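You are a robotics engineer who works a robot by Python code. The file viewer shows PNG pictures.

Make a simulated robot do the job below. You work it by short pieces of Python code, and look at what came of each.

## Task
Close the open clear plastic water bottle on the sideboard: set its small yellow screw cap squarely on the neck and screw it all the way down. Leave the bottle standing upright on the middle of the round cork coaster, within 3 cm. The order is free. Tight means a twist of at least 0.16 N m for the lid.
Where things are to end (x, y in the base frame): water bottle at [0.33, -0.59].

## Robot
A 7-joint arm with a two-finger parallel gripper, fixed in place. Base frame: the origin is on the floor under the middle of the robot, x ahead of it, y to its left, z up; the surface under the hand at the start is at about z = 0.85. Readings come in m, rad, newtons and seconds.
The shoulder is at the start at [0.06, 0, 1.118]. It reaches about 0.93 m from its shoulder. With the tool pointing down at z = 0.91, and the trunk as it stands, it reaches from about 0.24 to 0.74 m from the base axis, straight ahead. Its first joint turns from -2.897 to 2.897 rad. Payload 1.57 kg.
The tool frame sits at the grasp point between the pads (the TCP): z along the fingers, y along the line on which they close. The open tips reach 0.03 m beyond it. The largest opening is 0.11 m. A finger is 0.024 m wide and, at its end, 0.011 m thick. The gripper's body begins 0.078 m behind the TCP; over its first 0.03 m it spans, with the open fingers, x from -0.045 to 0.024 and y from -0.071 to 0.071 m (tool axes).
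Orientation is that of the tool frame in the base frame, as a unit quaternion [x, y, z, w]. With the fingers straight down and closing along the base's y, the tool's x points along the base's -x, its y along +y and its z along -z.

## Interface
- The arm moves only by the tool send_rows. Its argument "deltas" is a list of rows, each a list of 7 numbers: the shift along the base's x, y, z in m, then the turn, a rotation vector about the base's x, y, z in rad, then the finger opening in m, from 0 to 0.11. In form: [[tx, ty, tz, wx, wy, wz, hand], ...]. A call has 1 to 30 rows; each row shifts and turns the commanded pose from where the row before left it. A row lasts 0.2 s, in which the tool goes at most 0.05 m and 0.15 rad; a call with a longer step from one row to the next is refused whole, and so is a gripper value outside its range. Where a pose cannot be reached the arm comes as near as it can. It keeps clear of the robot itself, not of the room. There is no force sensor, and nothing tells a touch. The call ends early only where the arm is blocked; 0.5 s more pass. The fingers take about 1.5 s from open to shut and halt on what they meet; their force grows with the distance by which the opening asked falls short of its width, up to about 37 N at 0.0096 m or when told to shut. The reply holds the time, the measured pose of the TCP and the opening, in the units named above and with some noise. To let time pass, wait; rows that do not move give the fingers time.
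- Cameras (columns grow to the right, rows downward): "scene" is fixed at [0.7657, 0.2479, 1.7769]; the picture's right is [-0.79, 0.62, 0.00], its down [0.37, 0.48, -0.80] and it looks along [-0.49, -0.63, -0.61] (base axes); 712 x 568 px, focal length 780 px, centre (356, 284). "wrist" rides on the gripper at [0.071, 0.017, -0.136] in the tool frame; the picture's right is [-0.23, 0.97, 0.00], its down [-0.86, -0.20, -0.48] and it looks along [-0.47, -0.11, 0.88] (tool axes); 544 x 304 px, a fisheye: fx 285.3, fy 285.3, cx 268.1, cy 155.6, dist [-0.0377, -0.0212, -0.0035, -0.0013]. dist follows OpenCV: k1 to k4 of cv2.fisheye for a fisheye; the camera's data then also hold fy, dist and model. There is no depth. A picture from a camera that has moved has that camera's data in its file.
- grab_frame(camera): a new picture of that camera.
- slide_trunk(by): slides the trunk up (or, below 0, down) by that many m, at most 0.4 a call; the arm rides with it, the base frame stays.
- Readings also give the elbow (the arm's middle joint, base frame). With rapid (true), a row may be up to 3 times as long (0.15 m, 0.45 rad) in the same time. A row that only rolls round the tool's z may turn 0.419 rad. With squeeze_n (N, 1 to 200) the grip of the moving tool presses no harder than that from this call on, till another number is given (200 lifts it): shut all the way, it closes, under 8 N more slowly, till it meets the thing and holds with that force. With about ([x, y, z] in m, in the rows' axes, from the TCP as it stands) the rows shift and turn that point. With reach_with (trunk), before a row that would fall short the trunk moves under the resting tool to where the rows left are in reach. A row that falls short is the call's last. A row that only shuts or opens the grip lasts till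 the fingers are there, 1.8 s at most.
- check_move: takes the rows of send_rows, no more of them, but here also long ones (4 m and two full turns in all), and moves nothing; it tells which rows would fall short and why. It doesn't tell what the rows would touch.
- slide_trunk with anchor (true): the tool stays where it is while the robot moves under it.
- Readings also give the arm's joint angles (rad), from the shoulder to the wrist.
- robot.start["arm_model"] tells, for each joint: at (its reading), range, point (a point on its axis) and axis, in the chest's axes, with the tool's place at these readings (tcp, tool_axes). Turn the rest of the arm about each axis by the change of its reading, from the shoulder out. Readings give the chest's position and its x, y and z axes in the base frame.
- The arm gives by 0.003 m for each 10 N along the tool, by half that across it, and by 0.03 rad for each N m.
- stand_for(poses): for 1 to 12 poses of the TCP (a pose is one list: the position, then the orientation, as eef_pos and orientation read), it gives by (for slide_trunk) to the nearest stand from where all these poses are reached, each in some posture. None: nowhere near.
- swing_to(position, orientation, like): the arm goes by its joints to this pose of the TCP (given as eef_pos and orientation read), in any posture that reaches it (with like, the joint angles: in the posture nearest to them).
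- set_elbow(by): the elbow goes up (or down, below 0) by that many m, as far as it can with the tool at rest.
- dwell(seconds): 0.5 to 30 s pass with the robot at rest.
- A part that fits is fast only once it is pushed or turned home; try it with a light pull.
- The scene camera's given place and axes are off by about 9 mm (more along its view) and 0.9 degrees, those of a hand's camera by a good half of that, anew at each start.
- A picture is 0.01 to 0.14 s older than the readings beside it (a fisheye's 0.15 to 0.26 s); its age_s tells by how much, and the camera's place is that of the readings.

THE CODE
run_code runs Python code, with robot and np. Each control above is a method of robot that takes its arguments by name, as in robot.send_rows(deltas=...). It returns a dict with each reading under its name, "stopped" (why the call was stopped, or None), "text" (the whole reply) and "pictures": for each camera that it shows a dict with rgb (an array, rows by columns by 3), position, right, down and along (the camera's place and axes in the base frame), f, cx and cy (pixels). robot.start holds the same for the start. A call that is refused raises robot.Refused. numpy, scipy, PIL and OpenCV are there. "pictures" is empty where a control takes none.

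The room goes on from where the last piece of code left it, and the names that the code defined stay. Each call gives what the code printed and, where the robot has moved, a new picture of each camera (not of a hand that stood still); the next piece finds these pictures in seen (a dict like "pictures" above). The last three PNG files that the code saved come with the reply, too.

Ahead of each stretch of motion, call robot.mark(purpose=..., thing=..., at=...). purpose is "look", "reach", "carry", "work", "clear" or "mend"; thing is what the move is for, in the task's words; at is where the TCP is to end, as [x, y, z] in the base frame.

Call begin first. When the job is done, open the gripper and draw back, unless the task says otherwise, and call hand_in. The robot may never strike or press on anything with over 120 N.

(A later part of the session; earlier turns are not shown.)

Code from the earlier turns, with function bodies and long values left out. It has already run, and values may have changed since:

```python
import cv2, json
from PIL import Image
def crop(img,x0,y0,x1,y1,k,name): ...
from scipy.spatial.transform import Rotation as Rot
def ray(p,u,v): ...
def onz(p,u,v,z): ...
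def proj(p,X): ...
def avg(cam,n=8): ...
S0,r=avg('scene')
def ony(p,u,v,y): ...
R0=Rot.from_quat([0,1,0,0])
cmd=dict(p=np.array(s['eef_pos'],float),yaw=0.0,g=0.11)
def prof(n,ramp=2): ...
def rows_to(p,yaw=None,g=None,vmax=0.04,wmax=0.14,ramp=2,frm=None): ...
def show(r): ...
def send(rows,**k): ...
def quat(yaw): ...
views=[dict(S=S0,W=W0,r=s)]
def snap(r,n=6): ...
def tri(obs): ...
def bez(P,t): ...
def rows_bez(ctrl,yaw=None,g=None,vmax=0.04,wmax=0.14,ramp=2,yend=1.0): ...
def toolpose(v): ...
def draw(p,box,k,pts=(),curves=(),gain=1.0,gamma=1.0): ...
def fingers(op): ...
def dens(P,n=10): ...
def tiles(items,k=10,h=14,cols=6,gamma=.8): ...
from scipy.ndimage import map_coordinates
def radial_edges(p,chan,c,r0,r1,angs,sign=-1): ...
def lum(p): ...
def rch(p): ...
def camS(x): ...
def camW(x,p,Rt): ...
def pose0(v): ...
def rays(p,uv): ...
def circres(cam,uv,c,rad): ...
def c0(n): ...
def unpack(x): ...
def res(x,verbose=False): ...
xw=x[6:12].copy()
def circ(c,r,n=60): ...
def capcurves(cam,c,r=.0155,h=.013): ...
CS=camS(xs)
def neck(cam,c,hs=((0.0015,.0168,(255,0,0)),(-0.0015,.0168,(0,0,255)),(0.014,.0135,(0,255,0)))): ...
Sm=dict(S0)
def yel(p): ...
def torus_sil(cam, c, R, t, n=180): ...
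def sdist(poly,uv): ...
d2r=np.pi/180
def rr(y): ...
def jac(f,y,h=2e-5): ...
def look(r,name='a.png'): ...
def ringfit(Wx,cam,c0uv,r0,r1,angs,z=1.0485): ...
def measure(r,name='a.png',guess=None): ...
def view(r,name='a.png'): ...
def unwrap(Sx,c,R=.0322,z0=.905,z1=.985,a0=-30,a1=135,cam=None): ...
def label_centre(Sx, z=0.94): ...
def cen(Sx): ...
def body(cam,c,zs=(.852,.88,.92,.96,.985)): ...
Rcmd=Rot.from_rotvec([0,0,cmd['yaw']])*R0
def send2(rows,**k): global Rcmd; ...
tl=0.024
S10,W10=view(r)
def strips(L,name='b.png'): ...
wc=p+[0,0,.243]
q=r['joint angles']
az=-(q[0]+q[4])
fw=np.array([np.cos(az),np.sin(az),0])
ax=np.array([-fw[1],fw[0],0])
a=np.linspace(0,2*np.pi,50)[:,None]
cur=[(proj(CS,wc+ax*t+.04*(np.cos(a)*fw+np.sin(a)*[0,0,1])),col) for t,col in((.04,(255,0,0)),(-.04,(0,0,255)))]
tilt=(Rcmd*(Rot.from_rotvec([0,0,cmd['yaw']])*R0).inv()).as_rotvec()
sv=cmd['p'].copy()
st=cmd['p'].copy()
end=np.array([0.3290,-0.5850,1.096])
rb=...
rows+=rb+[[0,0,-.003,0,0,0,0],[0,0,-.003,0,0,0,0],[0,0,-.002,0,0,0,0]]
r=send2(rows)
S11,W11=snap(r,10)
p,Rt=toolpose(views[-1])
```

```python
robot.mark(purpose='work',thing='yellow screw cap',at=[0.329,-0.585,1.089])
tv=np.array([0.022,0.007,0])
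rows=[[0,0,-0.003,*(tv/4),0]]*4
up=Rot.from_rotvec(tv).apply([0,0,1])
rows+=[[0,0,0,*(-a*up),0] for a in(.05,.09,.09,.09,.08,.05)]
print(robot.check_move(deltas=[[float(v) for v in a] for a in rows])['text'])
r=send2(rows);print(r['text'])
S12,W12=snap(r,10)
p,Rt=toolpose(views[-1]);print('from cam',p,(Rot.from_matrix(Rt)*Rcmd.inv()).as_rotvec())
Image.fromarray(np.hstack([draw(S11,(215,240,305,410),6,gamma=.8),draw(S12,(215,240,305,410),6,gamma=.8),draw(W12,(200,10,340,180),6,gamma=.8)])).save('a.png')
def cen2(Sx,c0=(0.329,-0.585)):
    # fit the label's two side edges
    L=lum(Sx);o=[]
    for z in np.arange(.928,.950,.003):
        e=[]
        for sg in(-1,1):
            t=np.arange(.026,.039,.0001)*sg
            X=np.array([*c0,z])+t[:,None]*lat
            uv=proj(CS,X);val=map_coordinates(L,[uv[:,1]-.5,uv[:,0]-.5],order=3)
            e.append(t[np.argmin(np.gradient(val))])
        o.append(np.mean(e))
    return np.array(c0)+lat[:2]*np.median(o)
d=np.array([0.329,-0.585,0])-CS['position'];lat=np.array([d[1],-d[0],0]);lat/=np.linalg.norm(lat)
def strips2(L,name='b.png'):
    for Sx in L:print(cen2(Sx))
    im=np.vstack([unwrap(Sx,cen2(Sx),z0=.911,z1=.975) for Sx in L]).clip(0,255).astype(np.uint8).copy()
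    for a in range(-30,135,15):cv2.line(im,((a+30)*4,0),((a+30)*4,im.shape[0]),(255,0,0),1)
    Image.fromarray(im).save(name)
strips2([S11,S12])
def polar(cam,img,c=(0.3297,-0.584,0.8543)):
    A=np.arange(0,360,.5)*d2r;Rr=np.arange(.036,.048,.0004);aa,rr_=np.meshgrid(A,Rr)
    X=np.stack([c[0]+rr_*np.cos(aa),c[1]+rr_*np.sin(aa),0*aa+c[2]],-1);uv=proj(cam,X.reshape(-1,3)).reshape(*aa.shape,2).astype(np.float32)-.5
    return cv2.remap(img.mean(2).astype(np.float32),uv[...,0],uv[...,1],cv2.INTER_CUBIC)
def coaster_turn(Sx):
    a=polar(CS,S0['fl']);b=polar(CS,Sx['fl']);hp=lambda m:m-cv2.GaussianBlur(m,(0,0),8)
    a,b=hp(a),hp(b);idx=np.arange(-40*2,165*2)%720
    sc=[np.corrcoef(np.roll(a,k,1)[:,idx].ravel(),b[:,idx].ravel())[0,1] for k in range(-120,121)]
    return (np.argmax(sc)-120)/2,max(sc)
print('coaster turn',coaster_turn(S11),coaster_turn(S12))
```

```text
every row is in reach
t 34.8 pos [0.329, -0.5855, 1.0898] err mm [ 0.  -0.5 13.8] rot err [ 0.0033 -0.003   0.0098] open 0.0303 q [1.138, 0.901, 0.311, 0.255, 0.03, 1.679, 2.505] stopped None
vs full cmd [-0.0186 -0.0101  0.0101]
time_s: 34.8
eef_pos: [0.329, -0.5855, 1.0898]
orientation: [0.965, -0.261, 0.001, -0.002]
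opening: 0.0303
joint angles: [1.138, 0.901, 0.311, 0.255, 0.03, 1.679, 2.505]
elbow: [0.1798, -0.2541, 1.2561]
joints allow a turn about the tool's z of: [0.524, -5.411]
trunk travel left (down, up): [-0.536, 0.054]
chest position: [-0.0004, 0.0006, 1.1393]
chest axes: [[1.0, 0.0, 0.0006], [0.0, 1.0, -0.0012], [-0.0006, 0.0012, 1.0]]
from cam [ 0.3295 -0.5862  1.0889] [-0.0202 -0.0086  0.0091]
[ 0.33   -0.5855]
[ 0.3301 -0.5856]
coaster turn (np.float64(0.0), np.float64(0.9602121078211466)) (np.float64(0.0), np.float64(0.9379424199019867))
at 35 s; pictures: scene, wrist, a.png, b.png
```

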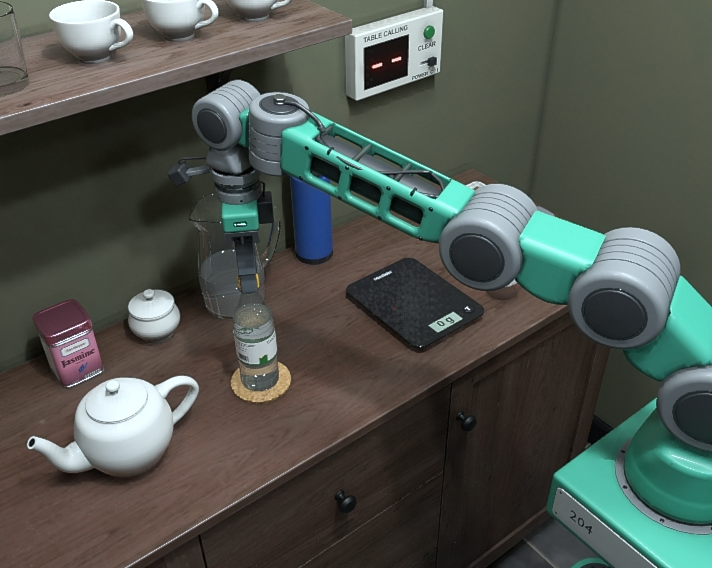

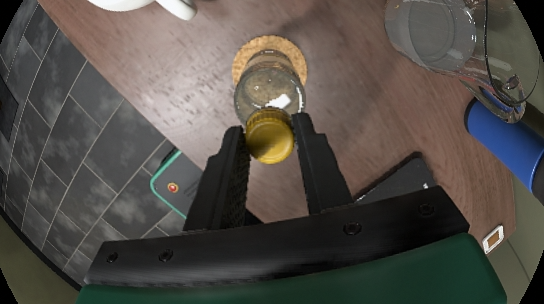

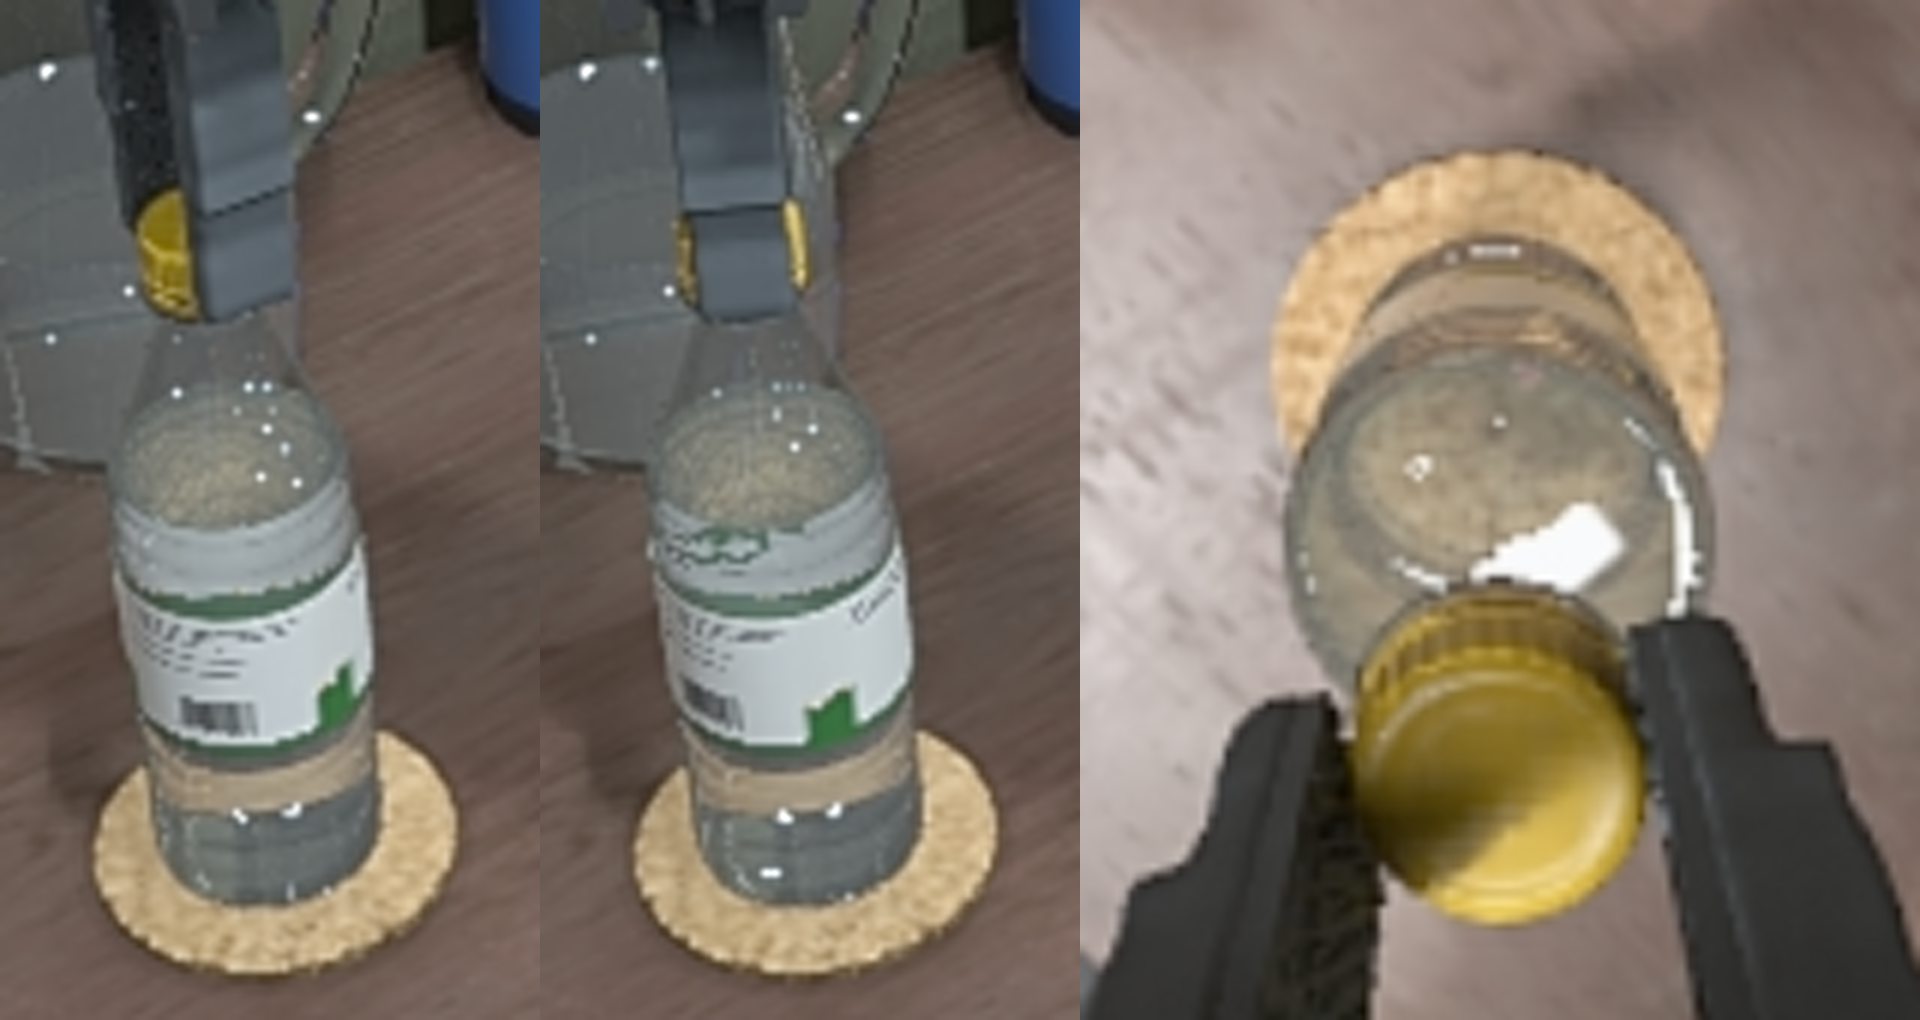

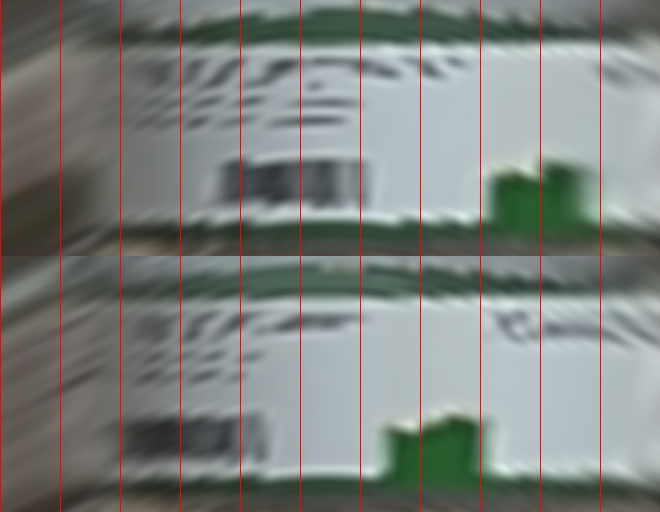

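```python
robot.mark(purpose='clear',thing='water bottle',at=[0.29,-0.47,1.18])
rows=[[0,0,0.0033,*(-tv/4),0]]*4+[[0,0,0,0,0,0,0.07]]
sv=cmd['p'].copy();cmd['p']=sv+np.array(rows)[:,:3].sum(0);st=cmd['p'].copy();cmd['g']=0.07
rb=rows_bez([st+[0,0,.045],st+[0,.01,.07],[0.29,-0.47,1.18]],g=0.09,vmax=.035,ramp=3)
cmd['p']=sv;rows+=rb
print(np.round(cmd['p']+np.cumsum(np.array(rows)[:,:3],0),4))
print(robot.check_move(deltas=[[float(v) for v in a] for a in rows])['text'])
r=send2(rows)
S13,W13=snap(r,10)
p,_=pose0(views[-1]);C13=camW(xw,p,toolpose(views[-1])[1])
print('label centre',cen2(S13),'coaster turn',coaster_turn(S13))
Image.fromarray(np.hstack([draw(S13,(215,255,305,410),6,gamma=.8),draw(S13,(231,264,262,295),30,gamma=.7)])).save('a.png')
dd=np.abs(S13['fl']/S13['fl'][400:,:500].mean()-S0['fl']/S0['fl'][400:,:500].mean()).mean(2)
Image.fromarray(np.clip(dd*300,0,255).astype(np.uint8)).save('b.png')
Image.fromarray(draw(W13,(0,0,544,304),3,gamma=.8)).save('c.png')
```

```text
[[ 0.329  -0.585   1.0793]
 [ 0.329  -0.585   1.0826]
 [ 0.329  -0.585   1.0859]
 [ 0.329  -0.585   1.0892]
 [ 0.329  -0.585   1.0892]
 [ 0.329  -0.5849  1.0977]
 [ 0.3287 -0.583   1.1145]
 [ 0.3259 -0.5727  1.1374]
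 [ 0.3175 -0.5467  1.1571]
 [ 0.307  -0.5166  1.1687]
 [ 0.2986 -0.4934  1.1749]
 [ 0.2929 -0.4778  1.1784]
 [ 0.29   -0.47    1.18  ]]
every row is in reach
t 38.8 pos [0.291, -0.4706, 1.1781] err mm [ 1.  -0.6 -1.9] rot err [ 0.0019 -0.0005 -0.0023] open 0.0901 q [1.112, 0.096, 0.74, 0.7, 0.033, 1.606, 2.538] stopped None
vs full cmd [ 0.0019 -0.0005 -0.002 ]
label centre [ 0.33   -0.5855] coaster turn (np.float64(-0.5), np.float64(0.9236496193314706))
at 39 s; pictures: scene, wrist, a.png, b.png, c.png
```

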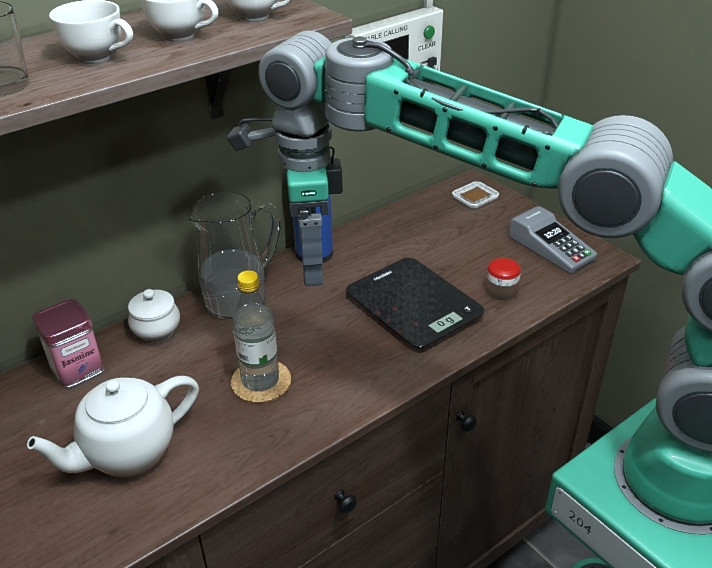

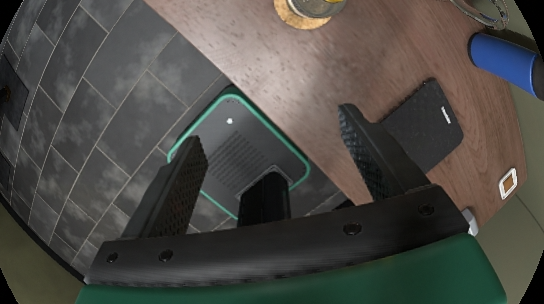

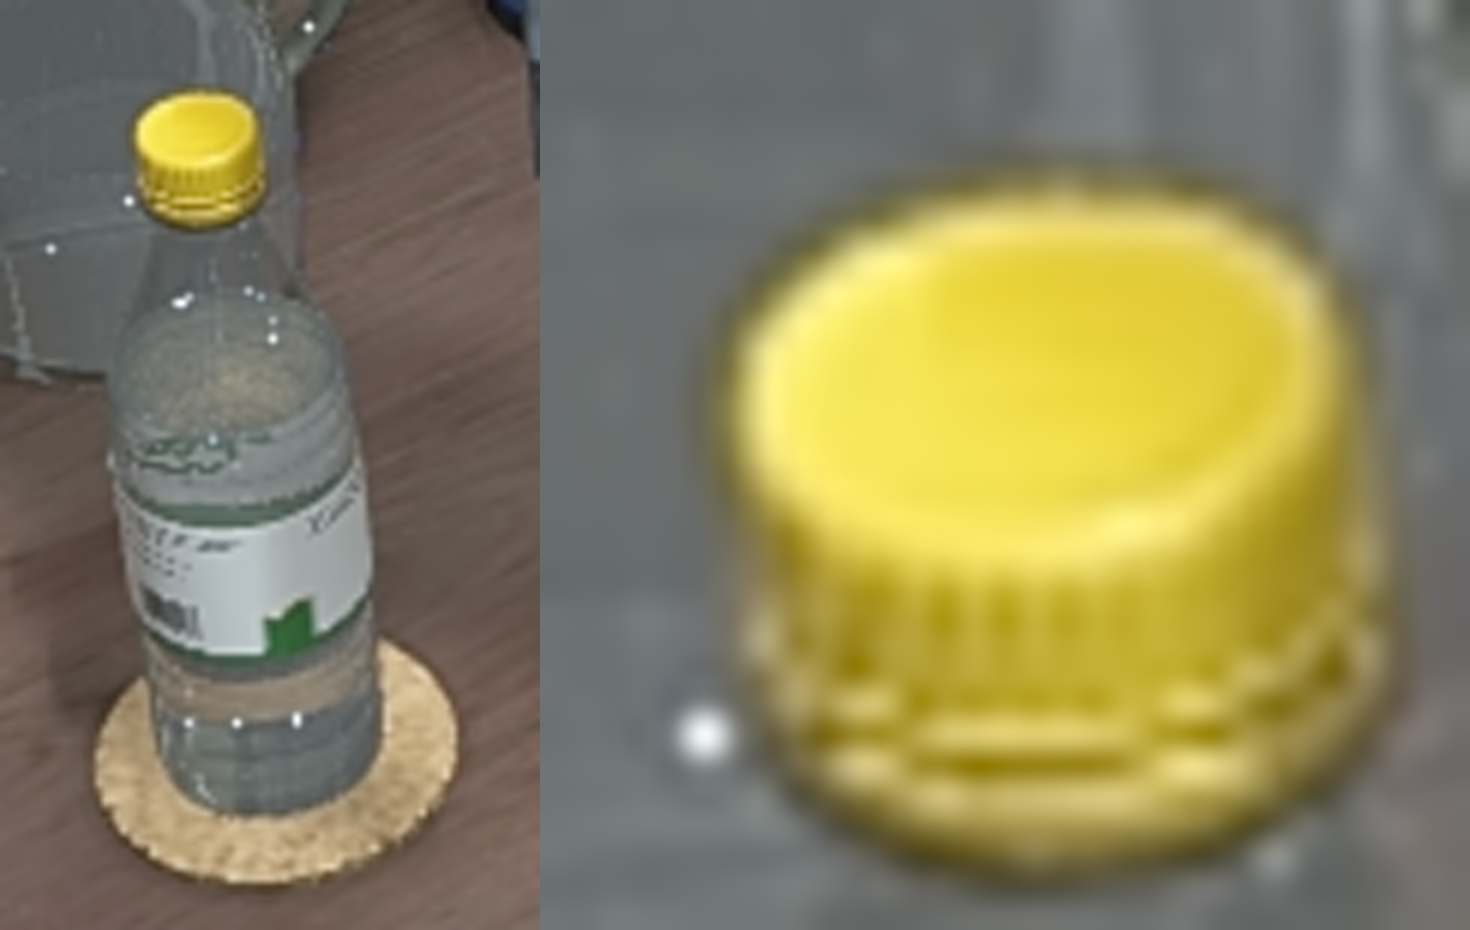

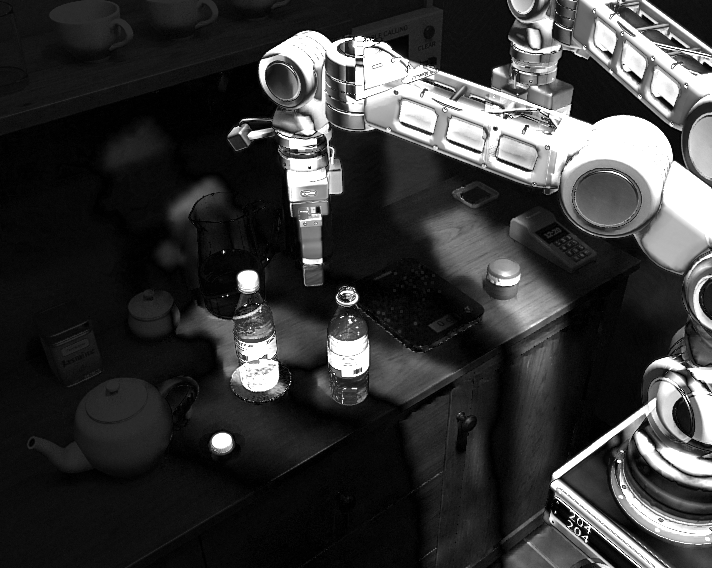

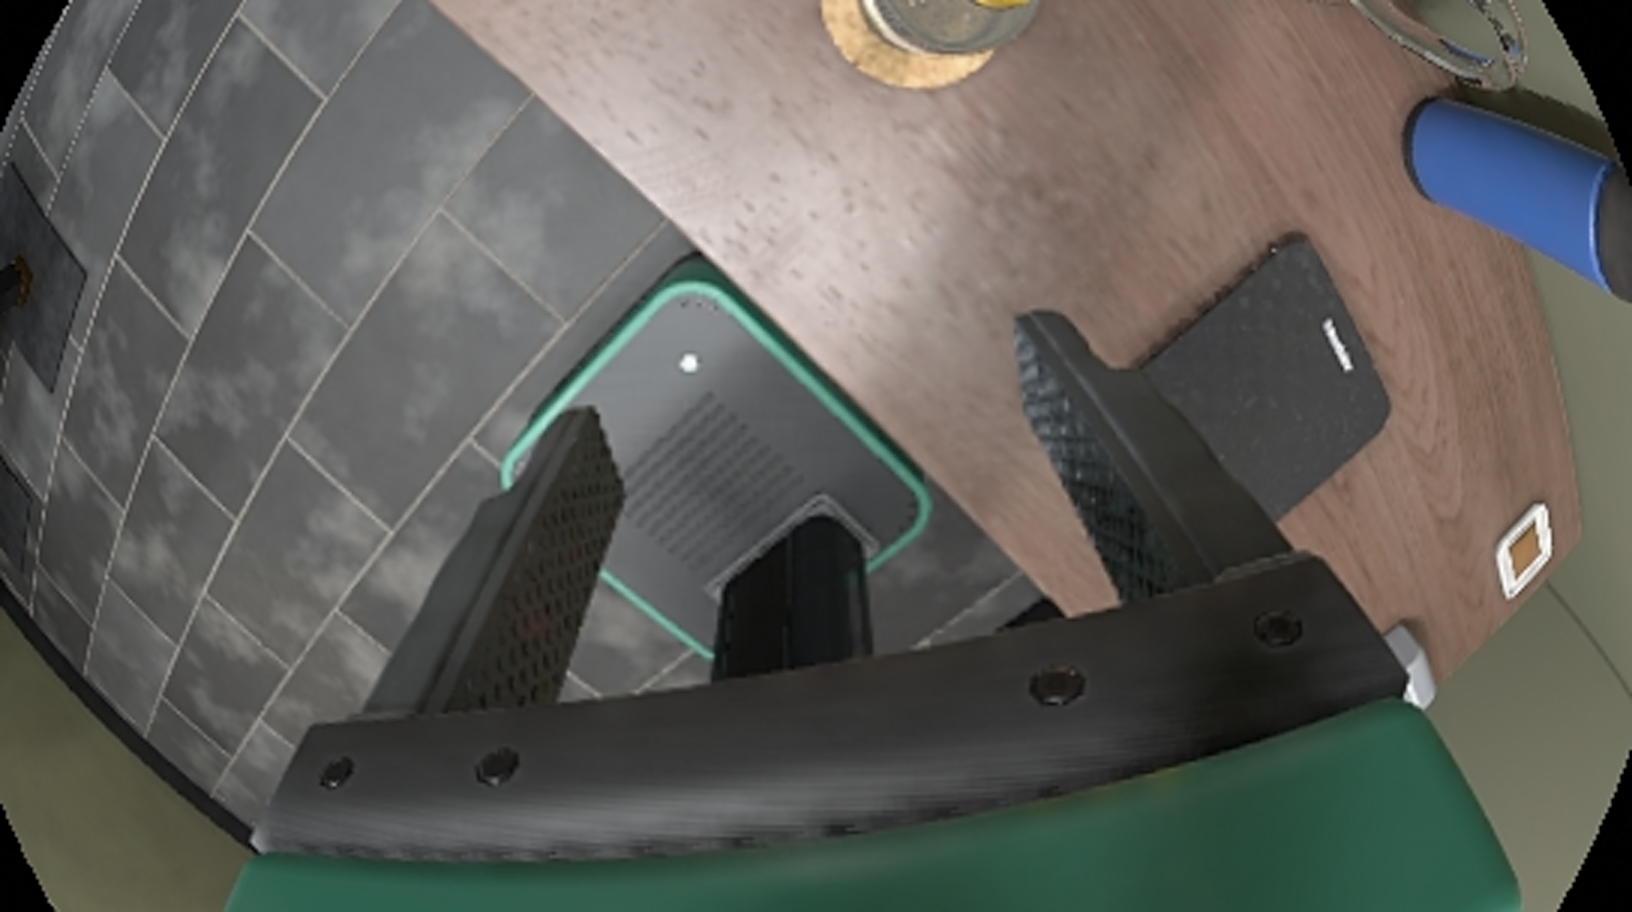

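Request:
hand_in()

```text
Handed in.
```

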